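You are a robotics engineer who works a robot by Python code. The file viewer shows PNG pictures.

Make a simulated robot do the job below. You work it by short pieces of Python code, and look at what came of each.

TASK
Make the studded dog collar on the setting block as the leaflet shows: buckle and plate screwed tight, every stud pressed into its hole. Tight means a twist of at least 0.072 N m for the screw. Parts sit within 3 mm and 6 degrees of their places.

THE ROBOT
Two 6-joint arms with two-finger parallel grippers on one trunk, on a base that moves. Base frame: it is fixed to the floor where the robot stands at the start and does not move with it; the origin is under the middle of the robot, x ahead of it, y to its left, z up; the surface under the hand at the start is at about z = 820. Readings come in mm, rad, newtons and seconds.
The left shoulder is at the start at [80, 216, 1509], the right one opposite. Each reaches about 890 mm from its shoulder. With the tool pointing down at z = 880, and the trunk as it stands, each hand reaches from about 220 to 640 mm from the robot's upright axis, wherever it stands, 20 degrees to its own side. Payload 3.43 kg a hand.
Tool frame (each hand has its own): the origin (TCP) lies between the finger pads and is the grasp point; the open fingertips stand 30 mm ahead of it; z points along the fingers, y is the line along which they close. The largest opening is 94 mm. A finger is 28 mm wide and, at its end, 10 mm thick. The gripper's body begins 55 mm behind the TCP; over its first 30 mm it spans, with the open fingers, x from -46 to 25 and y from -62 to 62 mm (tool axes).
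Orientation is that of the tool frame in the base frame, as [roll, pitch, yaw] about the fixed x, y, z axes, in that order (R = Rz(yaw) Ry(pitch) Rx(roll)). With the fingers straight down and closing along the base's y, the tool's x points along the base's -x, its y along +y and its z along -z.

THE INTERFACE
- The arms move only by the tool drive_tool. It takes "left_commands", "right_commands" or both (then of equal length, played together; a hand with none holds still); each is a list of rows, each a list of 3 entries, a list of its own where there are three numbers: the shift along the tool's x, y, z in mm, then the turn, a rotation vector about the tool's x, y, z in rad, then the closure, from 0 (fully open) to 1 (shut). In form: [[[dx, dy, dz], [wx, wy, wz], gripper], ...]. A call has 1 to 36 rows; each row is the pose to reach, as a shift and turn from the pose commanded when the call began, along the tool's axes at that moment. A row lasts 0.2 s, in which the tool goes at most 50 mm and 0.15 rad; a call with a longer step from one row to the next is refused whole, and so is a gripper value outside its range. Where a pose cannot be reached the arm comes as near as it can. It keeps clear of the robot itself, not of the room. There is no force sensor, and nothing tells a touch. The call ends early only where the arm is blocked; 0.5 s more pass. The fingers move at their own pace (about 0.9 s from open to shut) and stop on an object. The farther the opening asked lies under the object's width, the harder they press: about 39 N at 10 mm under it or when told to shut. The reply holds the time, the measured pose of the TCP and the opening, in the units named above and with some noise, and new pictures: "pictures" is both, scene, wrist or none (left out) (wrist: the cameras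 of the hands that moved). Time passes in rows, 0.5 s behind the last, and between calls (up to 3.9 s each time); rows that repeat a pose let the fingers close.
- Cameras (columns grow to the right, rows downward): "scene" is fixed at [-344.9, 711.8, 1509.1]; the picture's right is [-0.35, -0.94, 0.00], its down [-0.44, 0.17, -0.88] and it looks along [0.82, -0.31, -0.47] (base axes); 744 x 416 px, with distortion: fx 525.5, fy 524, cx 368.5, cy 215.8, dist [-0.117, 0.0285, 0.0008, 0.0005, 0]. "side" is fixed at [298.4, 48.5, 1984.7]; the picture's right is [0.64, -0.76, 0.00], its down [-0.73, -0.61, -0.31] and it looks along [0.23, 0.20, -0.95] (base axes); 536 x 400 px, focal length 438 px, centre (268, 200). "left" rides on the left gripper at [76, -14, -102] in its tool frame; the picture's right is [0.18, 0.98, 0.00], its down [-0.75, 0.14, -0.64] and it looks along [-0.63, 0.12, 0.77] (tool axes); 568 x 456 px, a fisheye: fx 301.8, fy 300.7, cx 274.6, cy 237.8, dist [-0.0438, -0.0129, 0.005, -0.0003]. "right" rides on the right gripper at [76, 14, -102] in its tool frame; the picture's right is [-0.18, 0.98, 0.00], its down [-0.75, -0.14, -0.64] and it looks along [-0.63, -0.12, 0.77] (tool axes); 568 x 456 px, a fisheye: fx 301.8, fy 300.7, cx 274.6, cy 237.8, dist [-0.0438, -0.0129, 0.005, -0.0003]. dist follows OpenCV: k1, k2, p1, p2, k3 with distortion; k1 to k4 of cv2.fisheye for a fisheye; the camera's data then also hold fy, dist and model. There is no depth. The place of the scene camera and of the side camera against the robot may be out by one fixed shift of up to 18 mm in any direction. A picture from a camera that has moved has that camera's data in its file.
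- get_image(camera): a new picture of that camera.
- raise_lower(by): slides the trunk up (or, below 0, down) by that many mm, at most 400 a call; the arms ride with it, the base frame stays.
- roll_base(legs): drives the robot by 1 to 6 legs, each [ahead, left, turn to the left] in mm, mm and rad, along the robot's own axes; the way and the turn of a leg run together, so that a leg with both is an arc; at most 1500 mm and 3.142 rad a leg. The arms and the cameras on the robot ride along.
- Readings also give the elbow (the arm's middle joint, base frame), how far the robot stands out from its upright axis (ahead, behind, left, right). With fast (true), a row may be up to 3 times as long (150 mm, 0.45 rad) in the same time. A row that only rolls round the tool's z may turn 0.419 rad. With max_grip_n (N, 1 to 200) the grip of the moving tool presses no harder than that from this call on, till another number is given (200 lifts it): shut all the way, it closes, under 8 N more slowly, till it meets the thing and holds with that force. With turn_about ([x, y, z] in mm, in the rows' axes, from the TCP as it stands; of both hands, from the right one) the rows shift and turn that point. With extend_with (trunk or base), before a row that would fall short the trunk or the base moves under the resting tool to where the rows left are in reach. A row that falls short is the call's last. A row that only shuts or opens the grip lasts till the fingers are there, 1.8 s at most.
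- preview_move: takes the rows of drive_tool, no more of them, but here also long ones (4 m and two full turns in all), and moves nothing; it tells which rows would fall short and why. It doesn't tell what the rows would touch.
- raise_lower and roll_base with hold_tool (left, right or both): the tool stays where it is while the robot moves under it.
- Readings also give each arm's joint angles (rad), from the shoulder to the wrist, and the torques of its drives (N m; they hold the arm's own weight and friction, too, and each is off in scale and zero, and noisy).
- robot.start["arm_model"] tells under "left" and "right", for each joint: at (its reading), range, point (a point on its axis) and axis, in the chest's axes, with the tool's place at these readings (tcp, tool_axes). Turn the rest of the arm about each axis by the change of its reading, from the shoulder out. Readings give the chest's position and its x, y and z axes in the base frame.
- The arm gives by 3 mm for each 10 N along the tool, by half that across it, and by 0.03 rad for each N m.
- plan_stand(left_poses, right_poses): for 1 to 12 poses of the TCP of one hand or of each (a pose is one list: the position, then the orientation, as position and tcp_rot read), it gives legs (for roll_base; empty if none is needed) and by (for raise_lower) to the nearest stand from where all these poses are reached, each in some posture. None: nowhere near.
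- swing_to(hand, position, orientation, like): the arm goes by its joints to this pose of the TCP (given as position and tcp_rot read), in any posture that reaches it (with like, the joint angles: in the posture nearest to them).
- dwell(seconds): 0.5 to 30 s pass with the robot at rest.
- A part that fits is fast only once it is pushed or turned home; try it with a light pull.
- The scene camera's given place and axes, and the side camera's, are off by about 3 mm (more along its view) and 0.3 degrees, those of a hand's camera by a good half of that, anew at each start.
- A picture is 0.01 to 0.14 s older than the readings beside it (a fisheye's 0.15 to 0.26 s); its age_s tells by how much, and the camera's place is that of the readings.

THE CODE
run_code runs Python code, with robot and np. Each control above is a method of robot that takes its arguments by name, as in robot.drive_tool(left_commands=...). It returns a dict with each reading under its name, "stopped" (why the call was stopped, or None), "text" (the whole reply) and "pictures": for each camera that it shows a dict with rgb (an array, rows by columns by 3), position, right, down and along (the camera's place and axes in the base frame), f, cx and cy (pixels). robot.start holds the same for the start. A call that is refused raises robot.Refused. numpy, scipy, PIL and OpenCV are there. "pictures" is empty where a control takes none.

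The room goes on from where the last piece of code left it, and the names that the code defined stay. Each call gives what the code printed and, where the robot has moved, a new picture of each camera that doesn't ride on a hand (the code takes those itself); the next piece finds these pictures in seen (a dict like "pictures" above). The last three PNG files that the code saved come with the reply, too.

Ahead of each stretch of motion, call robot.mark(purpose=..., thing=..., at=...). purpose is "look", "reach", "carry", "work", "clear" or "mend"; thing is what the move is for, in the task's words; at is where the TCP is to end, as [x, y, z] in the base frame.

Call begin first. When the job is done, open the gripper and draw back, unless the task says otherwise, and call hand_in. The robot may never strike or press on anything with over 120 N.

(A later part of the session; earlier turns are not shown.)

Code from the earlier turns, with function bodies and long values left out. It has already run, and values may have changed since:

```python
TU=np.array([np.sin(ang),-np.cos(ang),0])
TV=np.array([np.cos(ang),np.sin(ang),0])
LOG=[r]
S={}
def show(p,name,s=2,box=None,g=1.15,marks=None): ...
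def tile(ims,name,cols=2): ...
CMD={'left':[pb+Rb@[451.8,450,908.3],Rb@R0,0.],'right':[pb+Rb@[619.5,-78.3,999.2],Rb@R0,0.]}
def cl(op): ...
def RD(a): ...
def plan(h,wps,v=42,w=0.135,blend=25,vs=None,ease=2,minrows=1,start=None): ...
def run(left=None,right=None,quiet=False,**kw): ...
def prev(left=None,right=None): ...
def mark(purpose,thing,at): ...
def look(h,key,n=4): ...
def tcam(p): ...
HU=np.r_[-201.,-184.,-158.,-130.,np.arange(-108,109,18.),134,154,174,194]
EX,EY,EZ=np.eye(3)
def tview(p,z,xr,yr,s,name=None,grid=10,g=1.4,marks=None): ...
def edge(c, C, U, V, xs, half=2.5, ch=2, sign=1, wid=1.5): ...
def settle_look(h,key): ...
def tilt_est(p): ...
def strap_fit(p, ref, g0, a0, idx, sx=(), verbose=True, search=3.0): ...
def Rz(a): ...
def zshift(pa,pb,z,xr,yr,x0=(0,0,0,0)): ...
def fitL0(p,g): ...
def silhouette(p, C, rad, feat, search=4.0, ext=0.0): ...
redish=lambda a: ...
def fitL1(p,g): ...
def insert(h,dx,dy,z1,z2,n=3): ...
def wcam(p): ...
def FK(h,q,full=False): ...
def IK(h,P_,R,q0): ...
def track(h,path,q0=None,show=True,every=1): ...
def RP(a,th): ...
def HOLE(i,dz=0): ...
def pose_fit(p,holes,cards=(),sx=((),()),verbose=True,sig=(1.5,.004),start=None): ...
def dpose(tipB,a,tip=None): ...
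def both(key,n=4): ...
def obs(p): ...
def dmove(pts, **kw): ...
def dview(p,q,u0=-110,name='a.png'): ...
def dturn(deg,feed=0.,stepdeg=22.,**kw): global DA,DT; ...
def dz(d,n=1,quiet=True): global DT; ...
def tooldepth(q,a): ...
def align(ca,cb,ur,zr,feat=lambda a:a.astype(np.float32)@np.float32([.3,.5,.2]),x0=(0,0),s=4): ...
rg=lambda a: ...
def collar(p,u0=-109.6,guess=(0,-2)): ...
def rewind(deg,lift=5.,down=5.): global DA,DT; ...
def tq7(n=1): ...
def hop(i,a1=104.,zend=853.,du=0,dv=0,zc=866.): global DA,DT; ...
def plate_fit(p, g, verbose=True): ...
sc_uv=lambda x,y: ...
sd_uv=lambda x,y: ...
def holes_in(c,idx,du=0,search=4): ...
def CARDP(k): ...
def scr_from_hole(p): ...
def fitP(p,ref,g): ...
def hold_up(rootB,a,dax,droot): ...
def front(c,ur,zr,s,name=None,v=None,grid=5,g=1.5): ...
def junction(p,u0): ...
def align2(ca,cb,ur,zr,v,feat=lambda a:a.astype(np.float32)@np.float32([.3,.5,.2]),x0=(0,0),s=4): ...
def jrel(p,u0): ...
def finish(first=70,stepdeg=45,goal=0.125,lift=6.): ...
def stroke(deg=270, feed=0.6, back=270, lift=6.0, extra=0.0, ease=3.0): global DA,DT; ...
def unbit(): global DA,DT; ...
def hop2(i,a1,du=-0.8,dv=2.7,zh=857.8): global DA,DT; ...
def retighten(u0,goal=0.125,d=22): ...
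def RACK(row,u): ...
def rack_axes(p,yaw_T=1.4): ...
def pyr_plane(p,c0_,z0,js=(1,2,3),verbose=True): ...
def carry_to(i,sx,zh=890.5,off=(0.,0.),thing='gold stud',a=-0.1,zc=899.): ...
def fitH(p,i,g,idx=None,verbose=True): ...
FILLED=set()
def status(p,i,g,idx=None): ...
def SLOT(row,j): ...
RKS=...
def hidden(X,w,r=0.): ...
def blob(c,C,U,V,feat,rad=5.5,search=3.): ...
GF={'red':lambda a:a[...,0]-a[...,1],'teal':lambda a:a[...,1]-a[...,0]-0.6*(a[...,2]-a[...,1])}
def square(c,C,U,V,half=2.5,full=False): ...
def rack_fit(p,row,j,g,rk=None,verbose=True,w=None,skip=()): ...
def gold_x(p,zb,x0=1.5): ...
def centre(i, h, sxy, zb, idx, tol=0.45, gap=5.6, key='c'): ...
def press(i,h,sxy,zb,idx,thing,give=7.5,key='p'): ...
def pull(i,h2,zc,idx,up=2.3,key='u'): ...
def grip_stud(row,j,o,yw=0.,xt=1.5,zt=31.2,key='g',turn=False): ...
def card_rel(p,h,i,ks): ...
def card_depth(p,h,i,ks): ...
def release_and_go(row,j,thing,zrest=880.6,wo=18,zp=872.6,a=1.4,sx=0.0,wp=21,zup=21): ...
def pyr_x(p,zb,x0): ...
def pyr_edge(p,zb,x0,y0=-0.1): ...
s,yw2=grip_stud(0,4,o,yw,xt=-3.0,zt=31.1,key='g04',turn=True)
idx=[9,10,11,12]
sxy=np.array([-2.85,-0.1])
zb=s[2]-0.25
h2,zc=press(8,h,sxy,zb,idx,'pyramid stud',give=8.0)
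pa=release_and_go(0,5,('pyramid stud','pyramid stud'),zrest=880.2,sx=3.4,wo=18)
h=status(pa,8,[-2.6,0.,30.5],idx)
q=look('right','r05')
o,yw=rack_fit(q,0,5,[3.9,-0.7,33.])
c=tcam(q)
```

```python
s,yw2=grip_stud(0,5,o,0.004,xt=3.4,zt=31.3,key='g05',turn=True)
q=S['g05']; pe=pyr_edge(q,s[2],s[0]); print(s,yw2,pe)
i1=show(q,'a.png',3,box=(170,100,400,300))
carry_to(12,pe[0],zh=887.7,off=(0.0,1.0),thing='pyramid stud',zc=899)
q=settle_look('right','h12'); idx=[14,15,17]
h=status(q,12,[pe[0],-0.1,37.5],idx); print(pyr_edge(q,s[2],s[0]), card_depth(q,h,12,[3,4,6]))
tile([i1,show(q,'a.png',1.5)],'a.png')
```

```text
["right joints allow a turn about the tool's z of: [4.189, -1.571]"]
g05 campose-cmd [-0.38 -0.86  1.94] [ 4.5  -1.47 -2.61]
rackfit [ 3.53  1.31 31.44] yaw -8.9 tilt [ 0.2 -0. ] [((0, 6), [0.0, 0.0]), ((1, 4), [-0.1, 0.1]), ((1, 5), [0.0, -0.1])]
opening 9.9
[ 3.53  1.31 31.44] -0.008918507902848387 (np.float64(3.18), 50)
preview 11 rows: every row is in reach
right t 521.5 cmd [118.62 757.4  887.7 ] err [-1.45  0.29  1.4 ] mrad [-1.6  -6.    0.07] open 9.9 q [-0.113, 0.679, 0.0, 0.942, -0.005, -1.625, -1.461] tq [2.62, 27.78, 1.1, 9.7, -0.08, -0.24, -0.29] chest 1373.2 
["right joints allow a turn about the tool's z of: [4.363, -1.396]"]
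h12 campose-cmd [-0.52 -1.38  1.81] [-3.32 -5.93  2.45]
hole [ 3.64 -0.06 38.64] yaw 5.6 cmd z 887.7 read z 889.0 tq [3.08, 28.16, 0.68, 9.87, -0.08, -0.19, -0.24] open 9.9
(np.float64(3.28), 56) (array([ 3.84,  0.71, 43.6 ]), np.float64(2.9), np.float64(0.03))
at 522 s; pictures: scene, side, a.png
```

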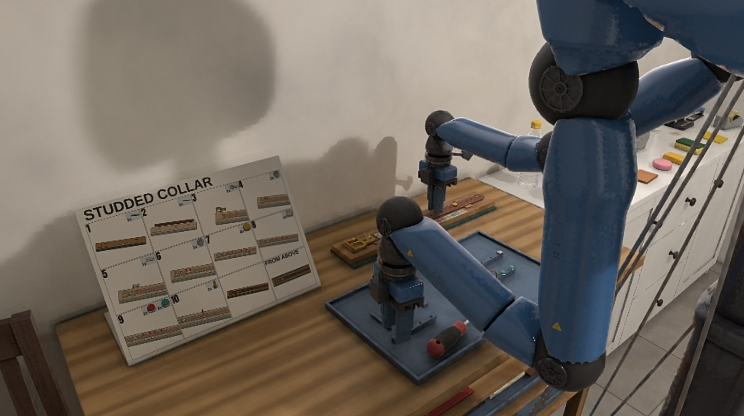

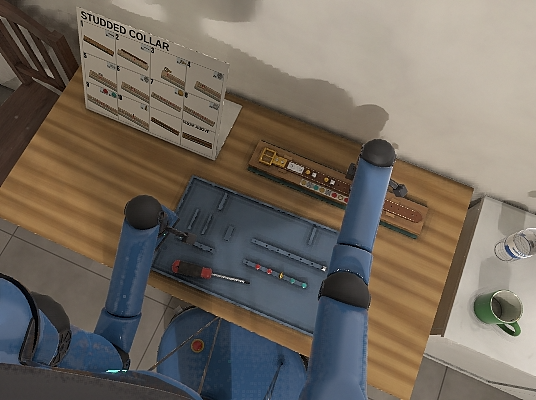

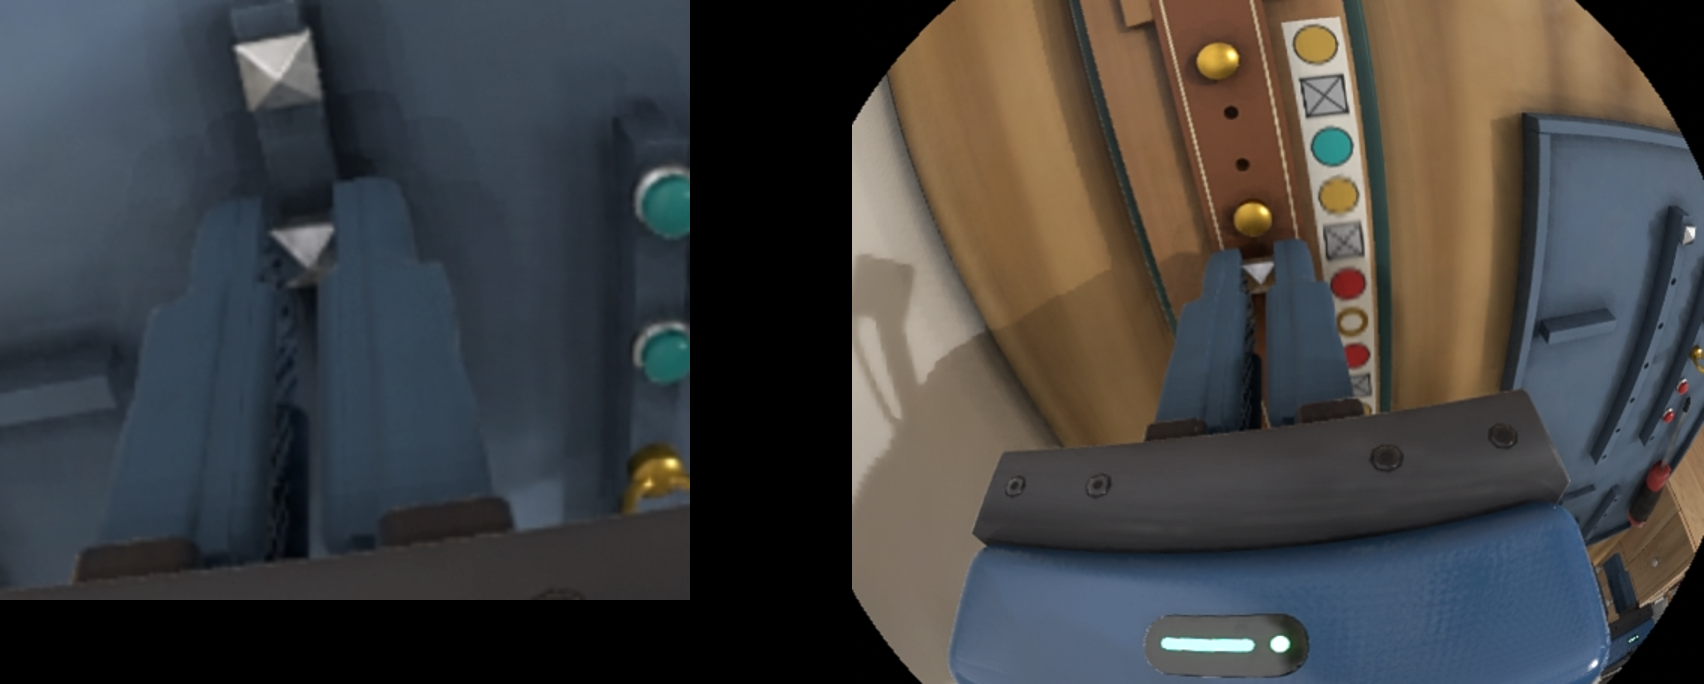

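```python
sxy=np.array([3.28,0.45]); zb=s[2]-0.25
p0,Rc,g=CMD['right']; d=0.7*(h[:2]-sxy); dz_=h[2]-zb
mark('work','pyramid stud',p0-[0,0,dz_])
run(right=[[p0+Rc@[d[0]-0.2,d[1],z],Rc,g] for z in(1.,dz_*.4,dz_*.7,dz_+0.8)],quiet=True)
q=look('right','p12a',2); h1=status(q,12,[sxy[0],sxy[1],zb+.5],idx); print(pyr_edge(q,s[2],s[0]), card_depth(q,h1,12,[3,4,6]))
show(q,'a.png',3,box=(170,100,400,300))
```

```text
["right joints allow a turn about the tool's z of: [4.363, -1.396]"]
p12a campose-cmd [-1.31 -0.49  2.5 ] [-3.14 -5.35  2.62]
hole [ 3.69  0.54 30.5 ] yaw 5.2 cmd z 879.4 read z 880.4 tq [3.47, 29.27, 0.74, 10.18, -0.3, 0.39, -0.23] open 9.9
(np.float64(3.28), 54) (array([ 3.86,  1.36, 35.56]), np.float64(2.1), np.float64(0.05))
at 523 s; pictures: scene, side, a.png
```

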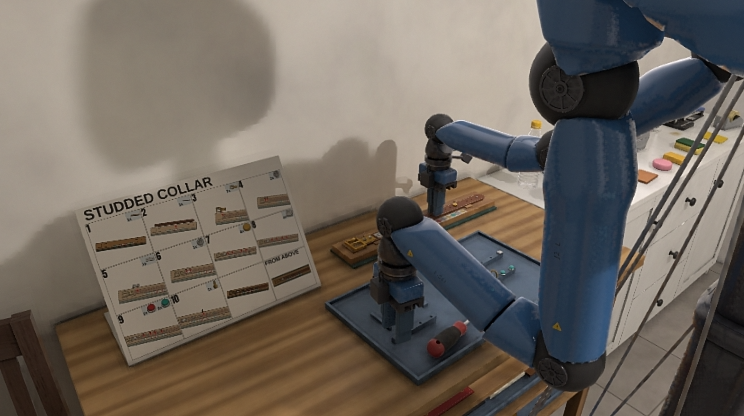

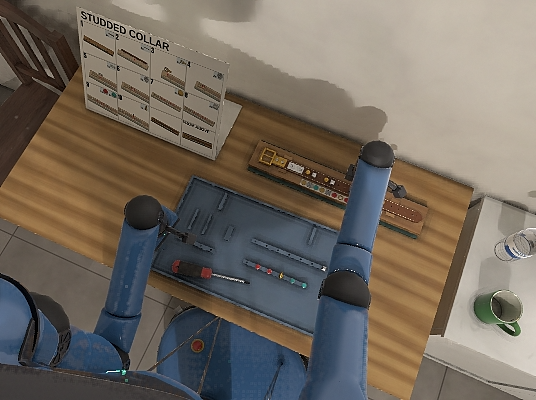

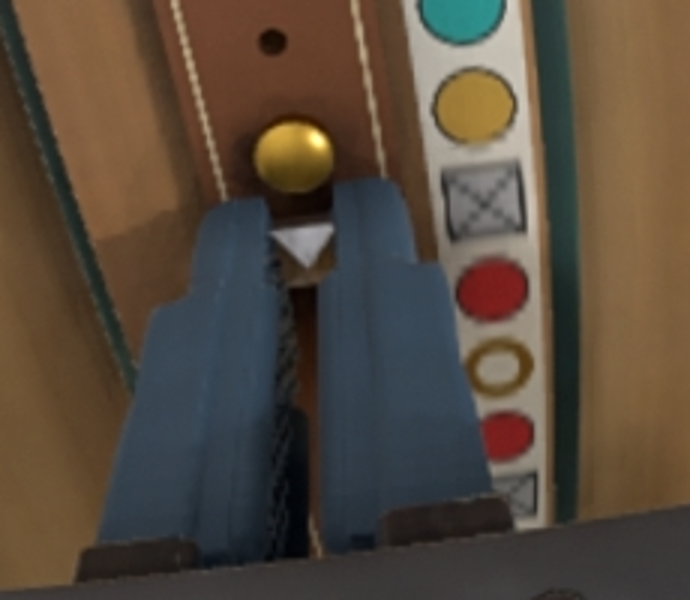

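```python
p0,Rc,g=CMD['right']; P1=p0+Rc@[0.1,0.4,-2.3]
mark('mend','pyramid stud',P1)
run(right=[[p0,Rc,cl(15.5)],[P1,Rc,cl(15.5)]],quiet=True)
q=look('right','p12b'); h1=status(q,12,[3.5,0,31.2],idx); print(pyr_edge(q,h1[2],h1[0],h1[1]), card_depth(q,h1,12,[3,4,6]))
show(q,'a.png',3,box=(170,100,400,300))
```

```text
["right joints allow a turn about the tool's z of: [4.363, -1.396]"]
p12b campose-cmd [-0.09 -1.48  0.46] [-3.51 -5.85  3.05]
hole [ 3.89  0.3  30.2 ] yaw 5.6 cmd z 881.7 read z 881.2 tq [3.52, 28.48, 0.86, 9.62, -0.06, -0.08, -0.28] open 15.8
(np.float64(3.95), 13) (array([ 4.08,  1.1 , 35.08]), np.float64(2.2), np.float64(0.02))
at 524 s; pictures: scene, side, a.png
```

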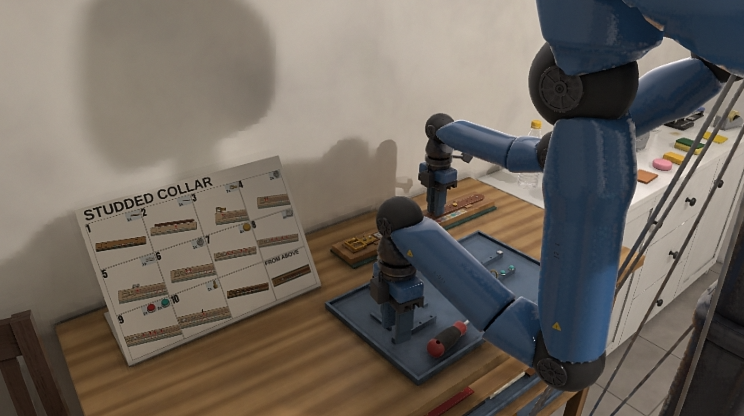

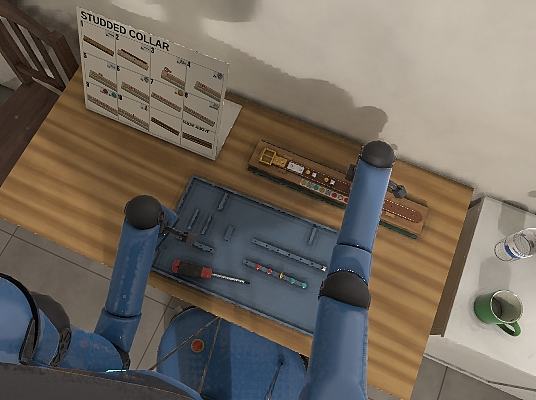

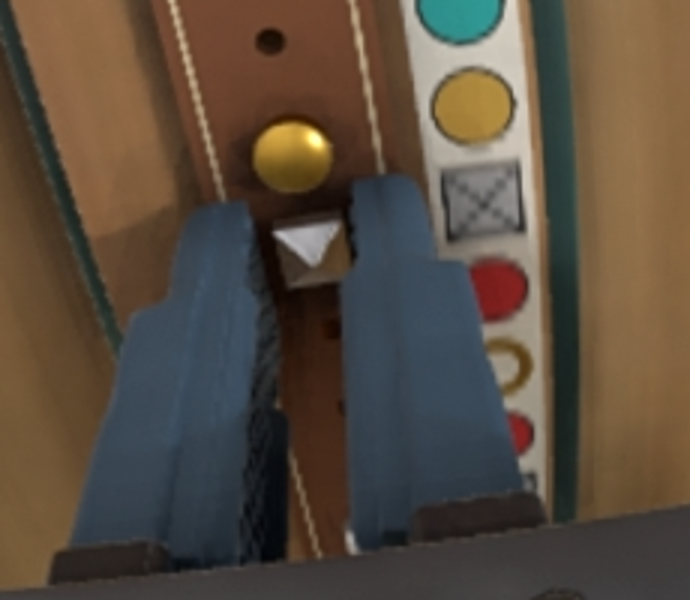

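```python
p0,Rc,g=CMD['right']; P1=p0+Rc@[0.0,0.15,-1.4]
mark('work','pyramid stud',P1-[0,0,2])
run(right=[[P1,Rc,g],[P1,Rc,1.0]],quiet=True)
q=look('right','p12c',3); h1=status(q,12,[3.5,0,31.2],idx); pe=pyr_edge(q,h1[2],h1[0],h1[1]); print(pe)
assert 9.4<LOG[-1]['right_opening']<10.8 and 30.5<h1[2]<32.3 and abs(pe[1])<35
run(right=[[P1+Rc@[0,0,z],Rc,1.0] for z in(3,6.3,9.6)],quiet=True)
q=look('right','p12d'); h2=status(q,12,[3.5,0.,31.],idx); print(pyr_edge(q,h2[2],h2[0],h2[1]),card_depth(q,h2,12,[3,4,6]))
show(q,'a.png',3,box=(170,100,400,300))
```

```text
["right joints allow a turn about the tool's z of: [4.363, -1.396]"]
p12c campose-cmd [-2.52 -0.95  3.79] [-4.7  -3.95  3.84]
hole [ 4.12 -0.4  36.77] yaw 5.5 cmd z 883.1 read z 886.2 tq [3.73, 24.64, 0.88, 8.35, -0.24, 0.52, -0.2] open 0.0
(np.float64(3.94), 51)
Traceback (most recent call last):
  File "code185", line 6, in <module>
    assert 9.4<LOG[-1]['right_opening']<10.8 and 30.5<h1[2]<32.3 and abs(pe[1])<35
           ^^^^^^^^^^^^^^^^^^^^^^^^^^^^^^^^^^^^^^^^^^^^^^^^^^^^^^^^^^^^^^^^^^^^^^^
AssertionError
at 525 s; pictures: scene, side
```

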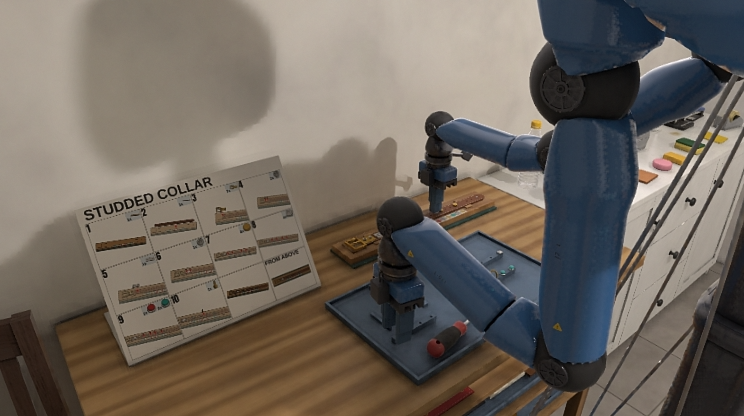

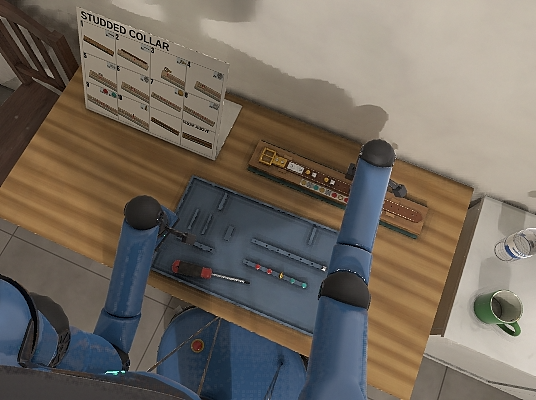

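```python
q=look('right','p12c',4); h1=status(q,12,[4,0,36.5],idx); print(card_depth(q,h1,12,[3,4,6]))
tile([show(q,'a.png',3,box=(170,100,400,300)),show(q,'a.png',1.4)],'a.png')
for r in LOG[-3:]: print(r['right_position'],r['right_opening'],r['right_joint torques'])
```

```text
p12c campose-cmd [-2.52 -0.95  3.79] [-4.7  -3.95  3.84]
hole [ 4.11 -0.4  36.78] yaw 5.5 cmd z 883.1 read z 886.2 tq [3.73, 24.64, 0.88, 8.35, -0.24, 0.52, -0.2] open 0.0
(array([ 4.35,  0.43, 41.73]), np.float64(2.0), np.float64(0.05))
[758.9, 106.1, 880.4] 9.9 [3.47, 29.27, 0.74, 10.18, -0.3, 0.39, -0.23]
[758.6, 104.4, 881.2] 15.8 [3.52, 28.48, 0.86, 9.62, -0.06, -0.08, -0.28]
[759.2, 105.5, 886.2] 0.0 [3.73, 24.64, 0.88, 8.35, -0.24, 0.52, -0.2]
at 525 s; pictures: a.png
```

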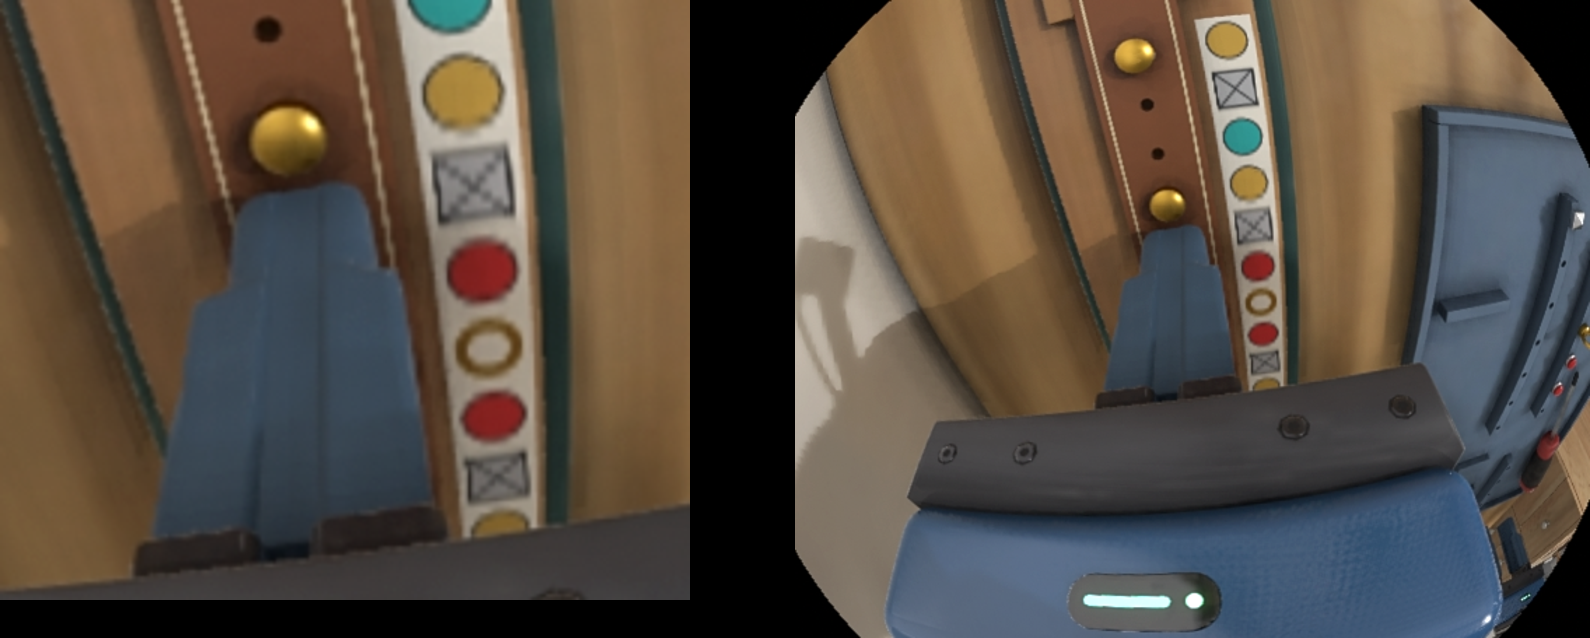

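```python
p0,Rc,g=CMD['right']
mark('work','pyramid stud',p0+[0,0,2.5])
run(right=[[p0+Rc@[0,0,z],Rc,1.0] for z in(2,4,5.8)],quiet=True)
q=look('right','p12e'); h2=status(q,12,[4,0.,36.5],idx); print(card_depth(q,h2,12,[3,4,6]))
show(q,'a.png',3,box=(170,100,400,300))
```

```text
["right joints allow a turn about the tool's z of: [4.363, -1.396]"]
p12e campose-cmd [-1.97 -0.26 10.83] [ 1.7  -3.27  2.36]
hole [ 4.12 -0.04 36.51] yaw 6.0 cmd z 877.3 read z 885.9 tq [4.6, 19.07, 0.43, 3.92, -0.53, 1.02, -0.27] open 0.0
(array([ 4.31,  0.83, 41.47]), np.float64(2.1), np.float64(0.05))
at 526 s; pictures: scene, side, a.png
```

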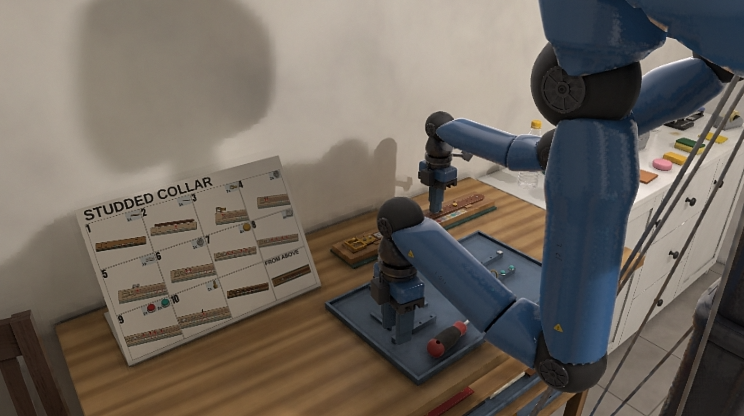

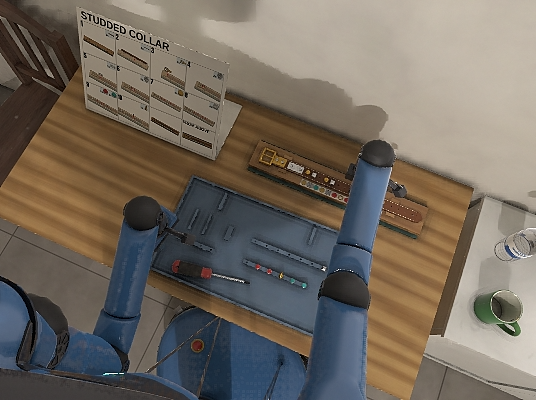

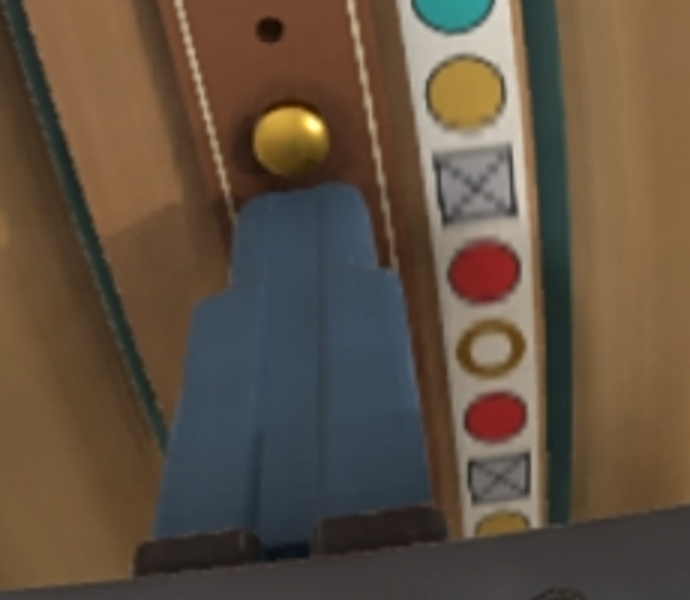

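```python
p0,Rc,g=CMD['right']
mark('clear','pyramid stud',np.r_[p0[:2],892])
run(right=[[np.r_[p0[:2],883.],Rc,1.0],[np.r_[p0[:2],889.],Rc,1.0],[np.r_[p0[:2],892.],Rc,cl(21)],[np.r_[p0[:2],892.],Rc,cl(21)]],quiet=True)
q=look('right','p12f'); h2=status(q,12,[4,0.,41.5],idx); print(card_depth(q,h2,12,[3,4,6]), pyr_edge(q,h2[2],h2[0],h2[1]))
c=tcam(q); print(square(c,np.array([h2[0],h2[1],h2[2]-4]),EX,EY,2.0))
tile([show(q,'a.png',3,box=(170,100,400,300)),tview(q,h2[2]-4,(-20,30),(-20,20),15)],'a.png')
```

```text
["right joints allow a turn about the tool's z of: [4.363, -1.396]"]
p12f campose-cmd [-1.97 -1.39  1.55] [-3.93 -3.95  1.76]
hole [ 3.07 -0.34 43.  ] yaw 5.6 cmd z 892.0 read z 891.4 tq [3.44, 29.57, 0.9, 9.58, -0.02, -0.06, -0.3] open 21.0
(array([ 3.3 ,  0.41, 47.81]), np.float64(3.4), np.float64(0.05)) (np.float64(3.13), -9)
[ 3.05 -0.35 39.  ]
at 527 s; pictures: scene, side, a.png
```

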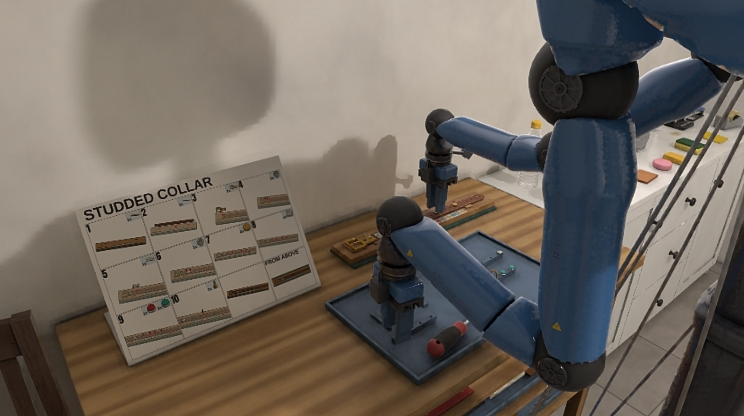

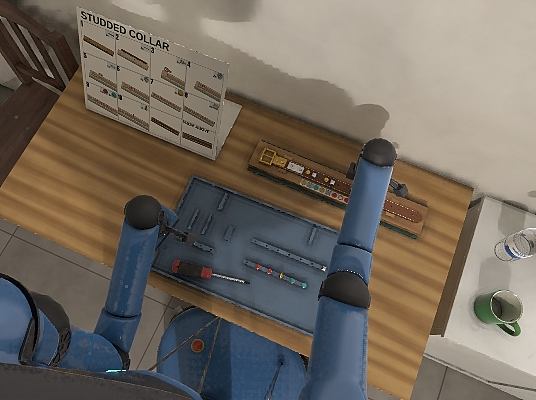

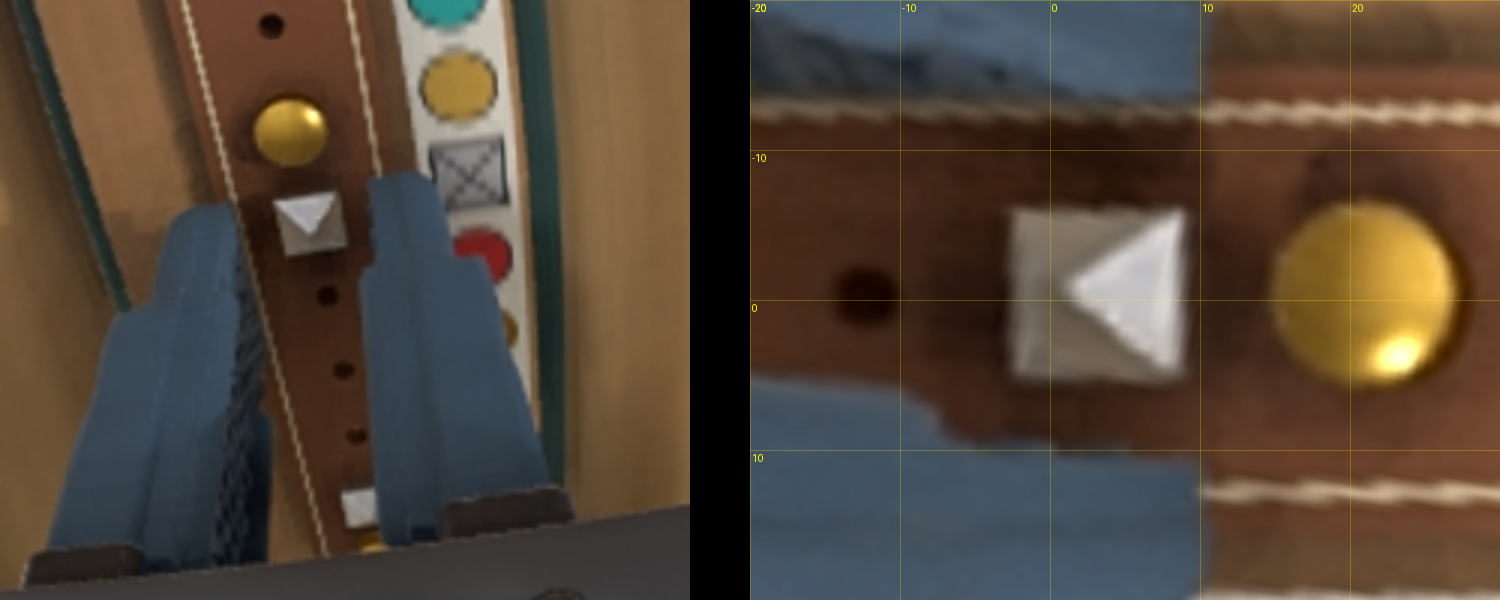

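```python
FILLED.add(12)
def go_slot(row,j,thing,zp=872.6,a=1.4,sx=0.0,wp=21,zup=901,dv=0.):
    p0,Rc,g=CMD['right']; s=SLOT(row,j)-sx*TU+dv*TV
    mark('reach',thing,s+[0,0,31])
    pl=plan('right',[(np.r_[p0[:2],zup],None,None),(s+[0,0,59],RD(a),cl(wp)),(np.r_[s[:2],zp],RD(a),cl(wp))],blend=[7,9],vs=[13,42,12])
    rr=prev(right=pl); assert 'every row' in rr['text']
    run(right=pl)
go_slot(0,6,'pyramid stud',sx=3.0,dv=0.6)
q=settle_look('right','r06'); o,yw=rack_fit(q,0,6,[3,0,33.])
c=tcam(q); print(square(c,np.array([o[0],o[1],o[2]-4]),EX,EY,2.0), pyr_edge(q,o[2],o[0],o[1]))
tile([show(q,'a.png',1.5),tview(q,o[2]-4,(-20,30),(-20,20),15)],'a.png')
print(HU)
```

```text
preview 10 rows: every row is in reach
right t 529.6 cmd [109.57 531.35 872.6 ] err [-1.15 -0.83  0.4 ] mrad [-1.54 -2.04 -1.11] open 21.0 q [-0.208, 0.003, 0.0, 1.894, -0.002, -1.899, -1.389] tq [3.39, 13.91, 0.71, 10.1, -0.08, -0.11, -0.22] chest 1372.9 
["right joints allow a turn about the tool's z of: [4.363, -1.571]"]
r06 campose-cmd [-0.72 -2.    0.5 ] [ 0.21 -1.31  0.66]
rackfit [ 4.47 -0.7  32.89] yaw 5.7 tilt [ 3.  -2.2] [((0, 4), [0.0, 0.1]), ((0, 5), [0.8, -0.2]), ((0, 6), [-0.1, -0.0]), ((1, 5), [-0.3, 0.5])]
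None (np.float64(4.32), 2)
[-201. -184. -158. -130. -108.  -90.  -72.  -54.  -36.  -18.    0.   18.   36.   54.   72.   90.  108.  134.  154.  174.  194.]
at 530 s; pictures: scene, side, a.png
```

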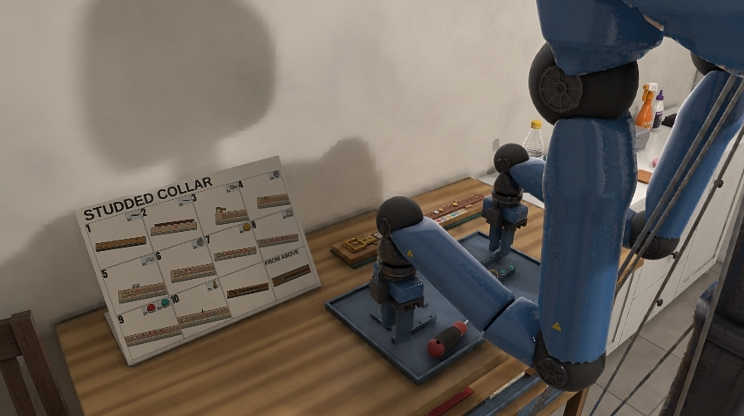

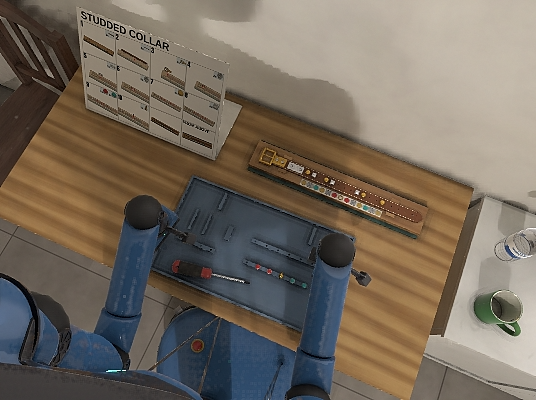

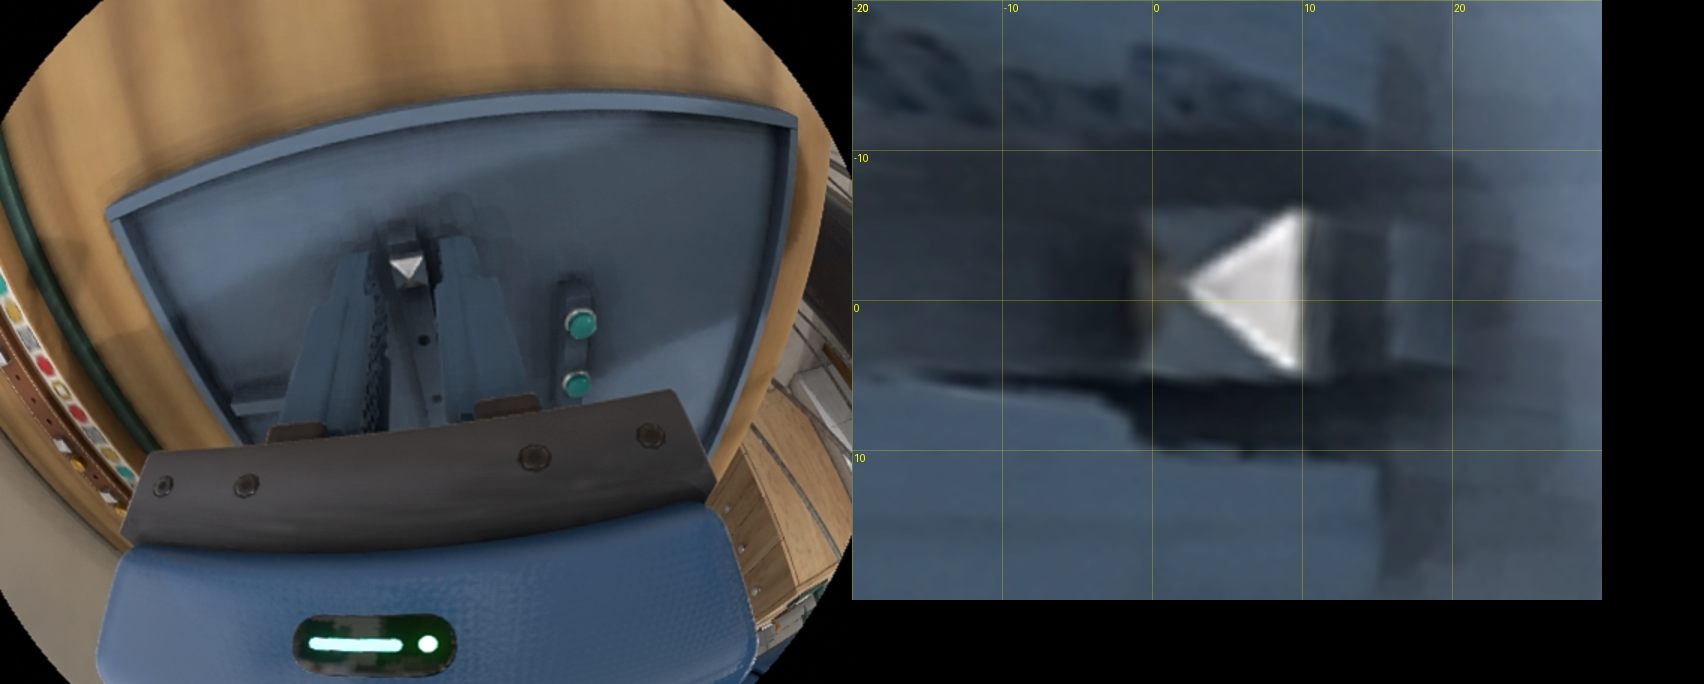

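```python
p0,Rc,g=CMD['right']; P1=p0+Rc@[0.4,-0.2,o[2]-31.1]
run(right=[[P1,Rc,cl(17)],[P1,Rc,cl(17)]],quiet=True)
q=look('right','r06b',3); o2,yw=rack_fit(q,0,6,[4,0,31.3]); print(pyr_edge(q,o2[2],o2[0],o2[1]))
tile([show(q,'a.png',3,box=(170,100,400,300)),tview(q,o2[2]-4,(-20,30),(-20,20),15)],'a.png')
```

```text
["right joints allow a turn about the tool's z of: [4.363, -1.571]"]
r06b campose-cmd [-0.39 -0.38  2.43] [ 0.29 -2.14  0.26]
rackfit [ 5.01 -0.6  29.88] yaw 0.6 tilt [-0.1  0.2] [((0, 5), [0.0, -0.0]), ((1, 5), [-0.0, -0.0])]
(np.float64(4.3), 19)
at 531 s; pictures: scene, side, a.png
```

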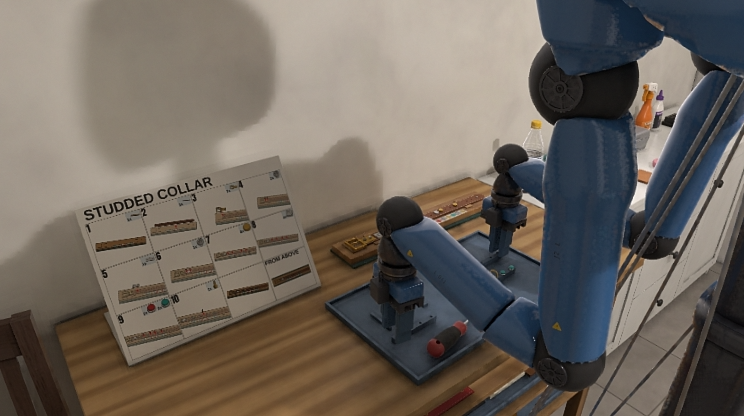

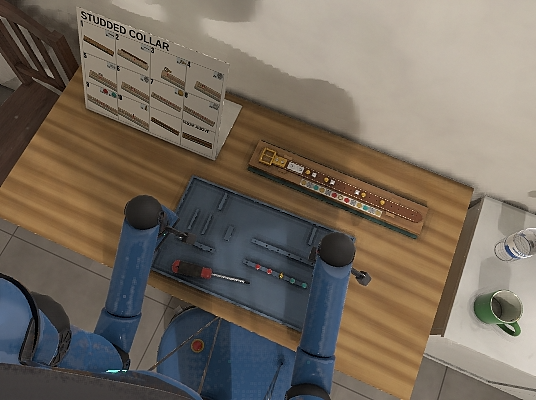

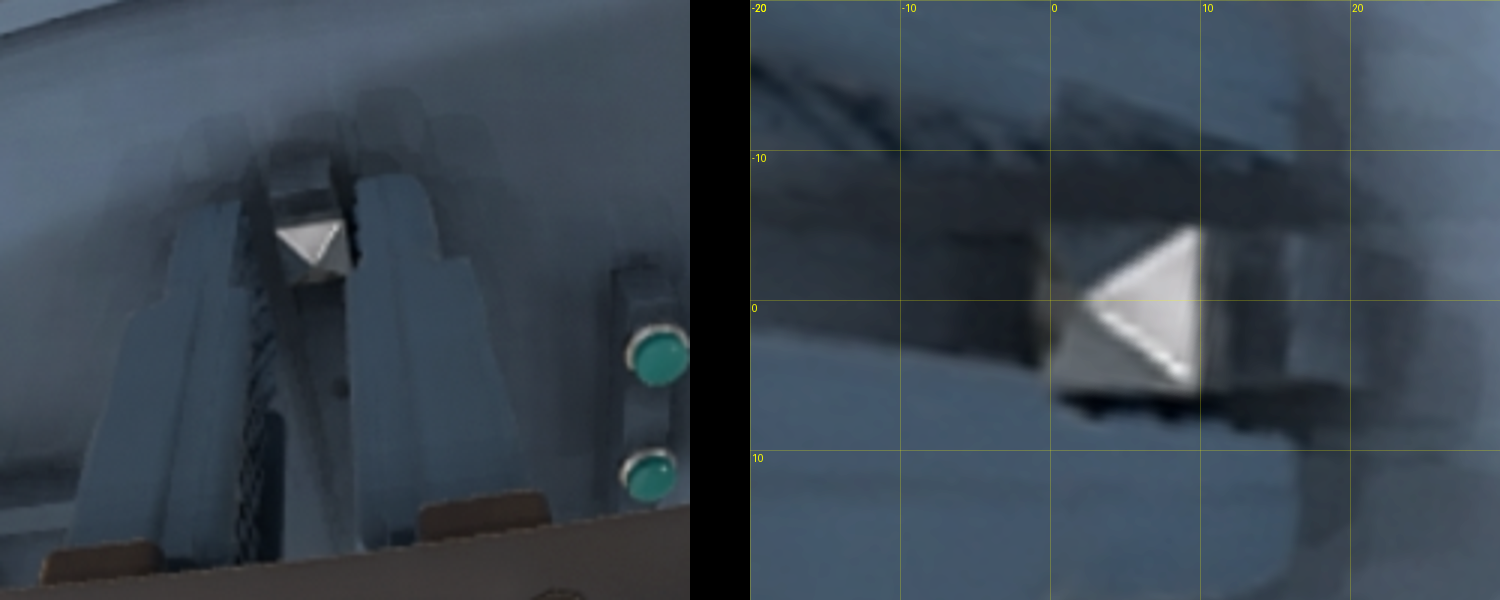

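```python
def corners(p,C):
    # y of the two side edges of the bright front face near its rim, and x of the front rim
    c=tcam(p)
    a=edge(c,C+[4.9,-5.2,0],EX,EY,[0.],half=2.,ch=0,sign=1,wid=.3)[0,1]-5.2
    b=edge(c,C+[4.9,5.2,0],EX,EY,[0.],half=2.,ch=0,sign=-1,wid=.3)[0,1]+5.2
    return C[1]+(a+b)/2,b-a
for key,z in(('r06',32.89),('r06b',30.5),('r06b',31.2)):
    p=S[key]; c=tcam(p); pe=pyr_edge(p,z,4.,0.); 
    print(key,z,pe,corners(p,np.array([pe[0],0,z-4])))
    for j in(4,5):
        print('   ',blob(c,np.array([pe[0]+32*(j-6),60,z-4.9]),EX,EY,GF['teal']))
```

```text
r06 32.89 (np.float64(4.31), 3) (np.float64(-0.5551691777246459), np.float64(10.44417303185659))
    [-59.25  59.33  27.99]
    [-27.4   59.26  27.99]
r06b 30.5 (np.float64(3.97), 7) (np.float64(0.5430237372427502), np.float64(10.796723103433905))
    [-59.14  59.88  25.6 ]
    [-27.56  59.65  25.6 ]
r06b 31.2 (np.float64(3.61), 6) (np.float64(0.4762684597843023), np.float64(10.871404998291517))
    [-59.9   60.13  26.3 ]
    [-28.13  59.9   26.3 ]
at 531 s; pictures: none, as the robot has not moved
```

```python
p0,Rc,g=CMD['right']; P1=p0+Rc@[0.0,0.3,0.4]
run(right=[[P1,Rc,1.0]],quiet=True)
q=settle_look('right','g06'); w=LOG[-1]['right_opening']; c=tcam(q)
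s=np.array([3.5,0,31.1]); pe=pyr_edge(q,s[2],s[0]); print(w,pe,[blob(c,np.array([pe[0]+32*(j-6),60,s[2]-4.9]),EX,EY,GF['teal']) for j in(4,5)])
i1=show(q,'a.png',3,box=(170,100,400,300))
assert 9<w<11
RKS[(0,6)]=None
carry_to(15,pe[0],zh=887.3,off=(0.0,1.0),thing='pyramid stud',zc=899)
q=settle_look('right','h15'); idx=[17,18,19]
h=status(q,15,[pe[0],-0.1,37.5],idx); print(pyr_edge(q,s[2],s[0]))
tile([i1,show(q,'a.png',1.5)],'a.png')
```

```text
["right joints allow a turn about the tool's z of: [4.363, -1.571]"]
g06 campose-cmd [-0.55  0.07  2.52] [ 0.22 -2.23  0.29]
9.8 (np.float64(3.6), -9) [array([-59.33,  60.86,  26.2 ]), array([-27.63,  60.85,  26.2 ])]
preview 11 rows: every row is in reach
right t 534.6 cmd [172.2 757.4 887.3] err [-2.16 -0.96  0.9 ] mrad [-2.59 -1.    2.07] open 9.8 q [-0.017, 0.663, 0.0, 0.967, 0.0, -1.634, -1.555] tq [2.94, 27.9, 0.6, 10.04, -0.11, -0.24, -0.26] chest 1372.9 
["right joints allow a turn about the tool's z of: [4.538, -1.396]"]
h15 campose-cmd [-1.54 -1.    0.79] [-5.57 -0.47  3.08]
hole [ 3.85 -0.66 36.95] yaw 5.2 cmd z 887.3 read z 886.2 tq [2.84, 28.39, 1.16, 10.32, -0.08, -0.14, -0.17] open 9.8
(np.float64(3.67), 14)
at 535 s; pictures: scene, side, a.png
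```

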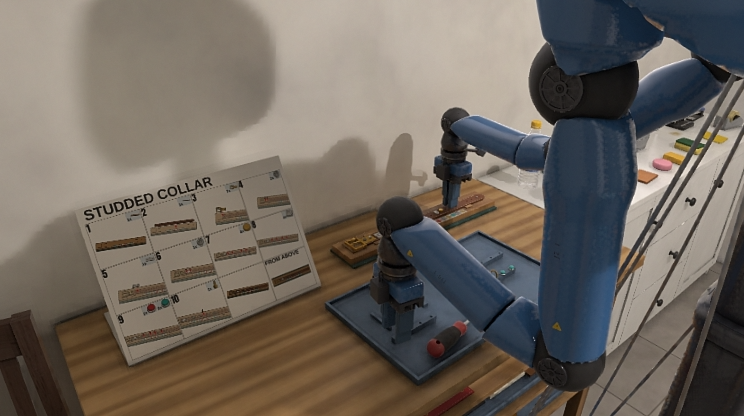

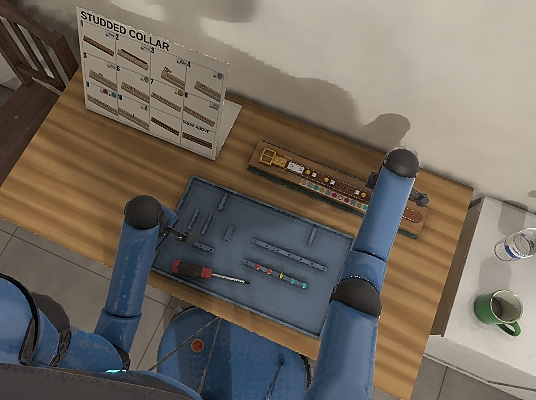

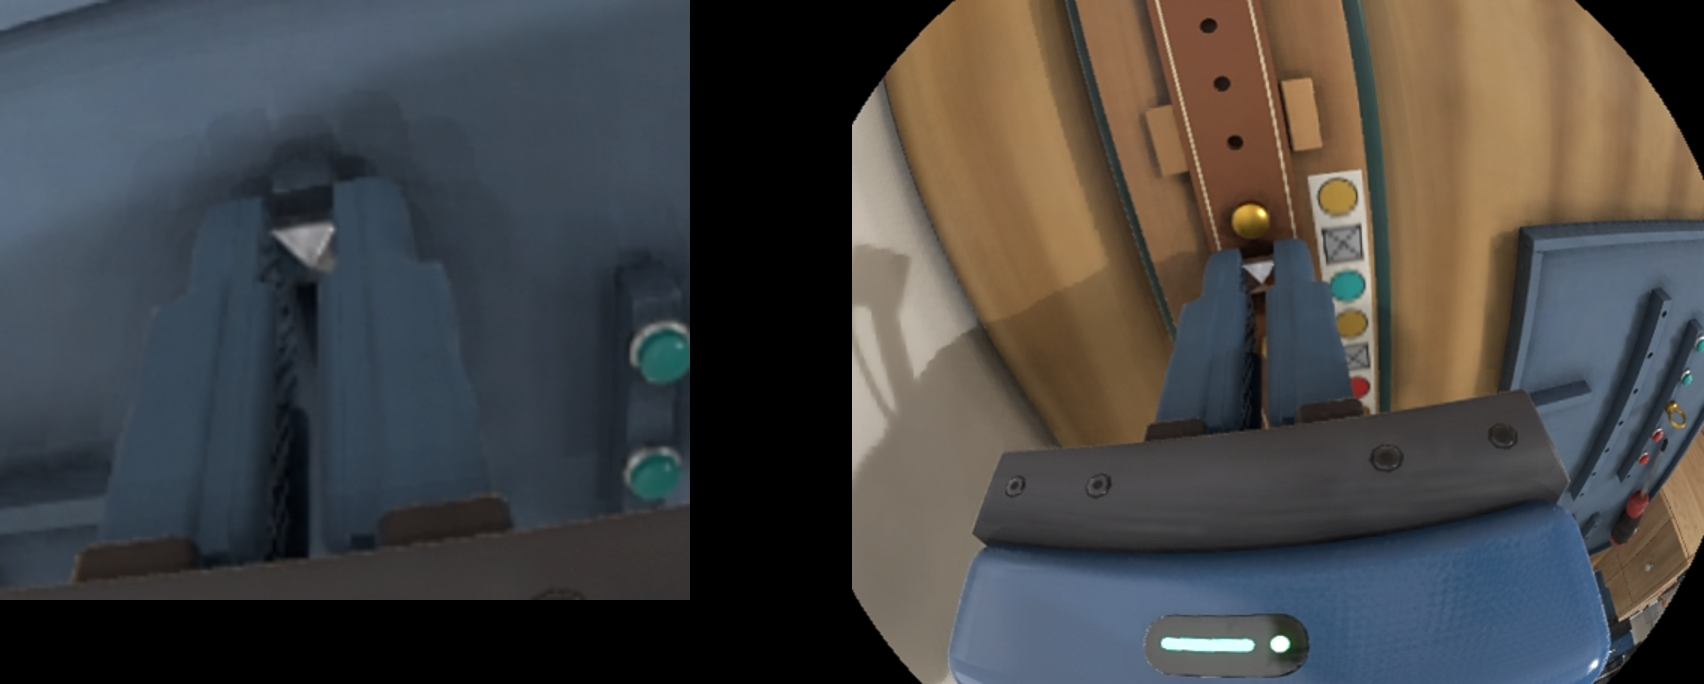

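```python
sxy=np.array([3.75,0.0]); zb=30.85
h2,zc=press(15,h,sxy,zb,idx,'pyramid stud',give=8.3)
q=S['pb']; print(pyr_edge(q,h2[2],h2[0]))
show(q,'a.png',3,box=(170,100,400,300))
```

```text
["right joints allow a turn about the tool's z of: [4.538, -1.396]"]
pa campose-cmd [-1.77 -2.04  1.02] [-3.85  0.93  3.44]
hole [ 3.64  0.31 31.75] yaw 5.2 cmd z 880.4 read z 879.5 tq [3.27, 28.19, 0.67, 9.61, -0.13, 0.06, -0.27] open 9.8
["right joints allow a turn about the tool's z of: [4.538, -1.396]"]
pb campose-cmd [-0.25 -0.87  9.06] [-2.42  1.21  1.76]
hole [ 3.94 -0.07 30.71] yaw 4.9 cmd z 872.9 read z 880.3 tq [3.21, 21.24, 0.79, 5.2, -0.23, 0.95, -0.2] open 9.8
(np.float64(3.87), 23)
at 537 s; pictures: scene, side, a.png
```

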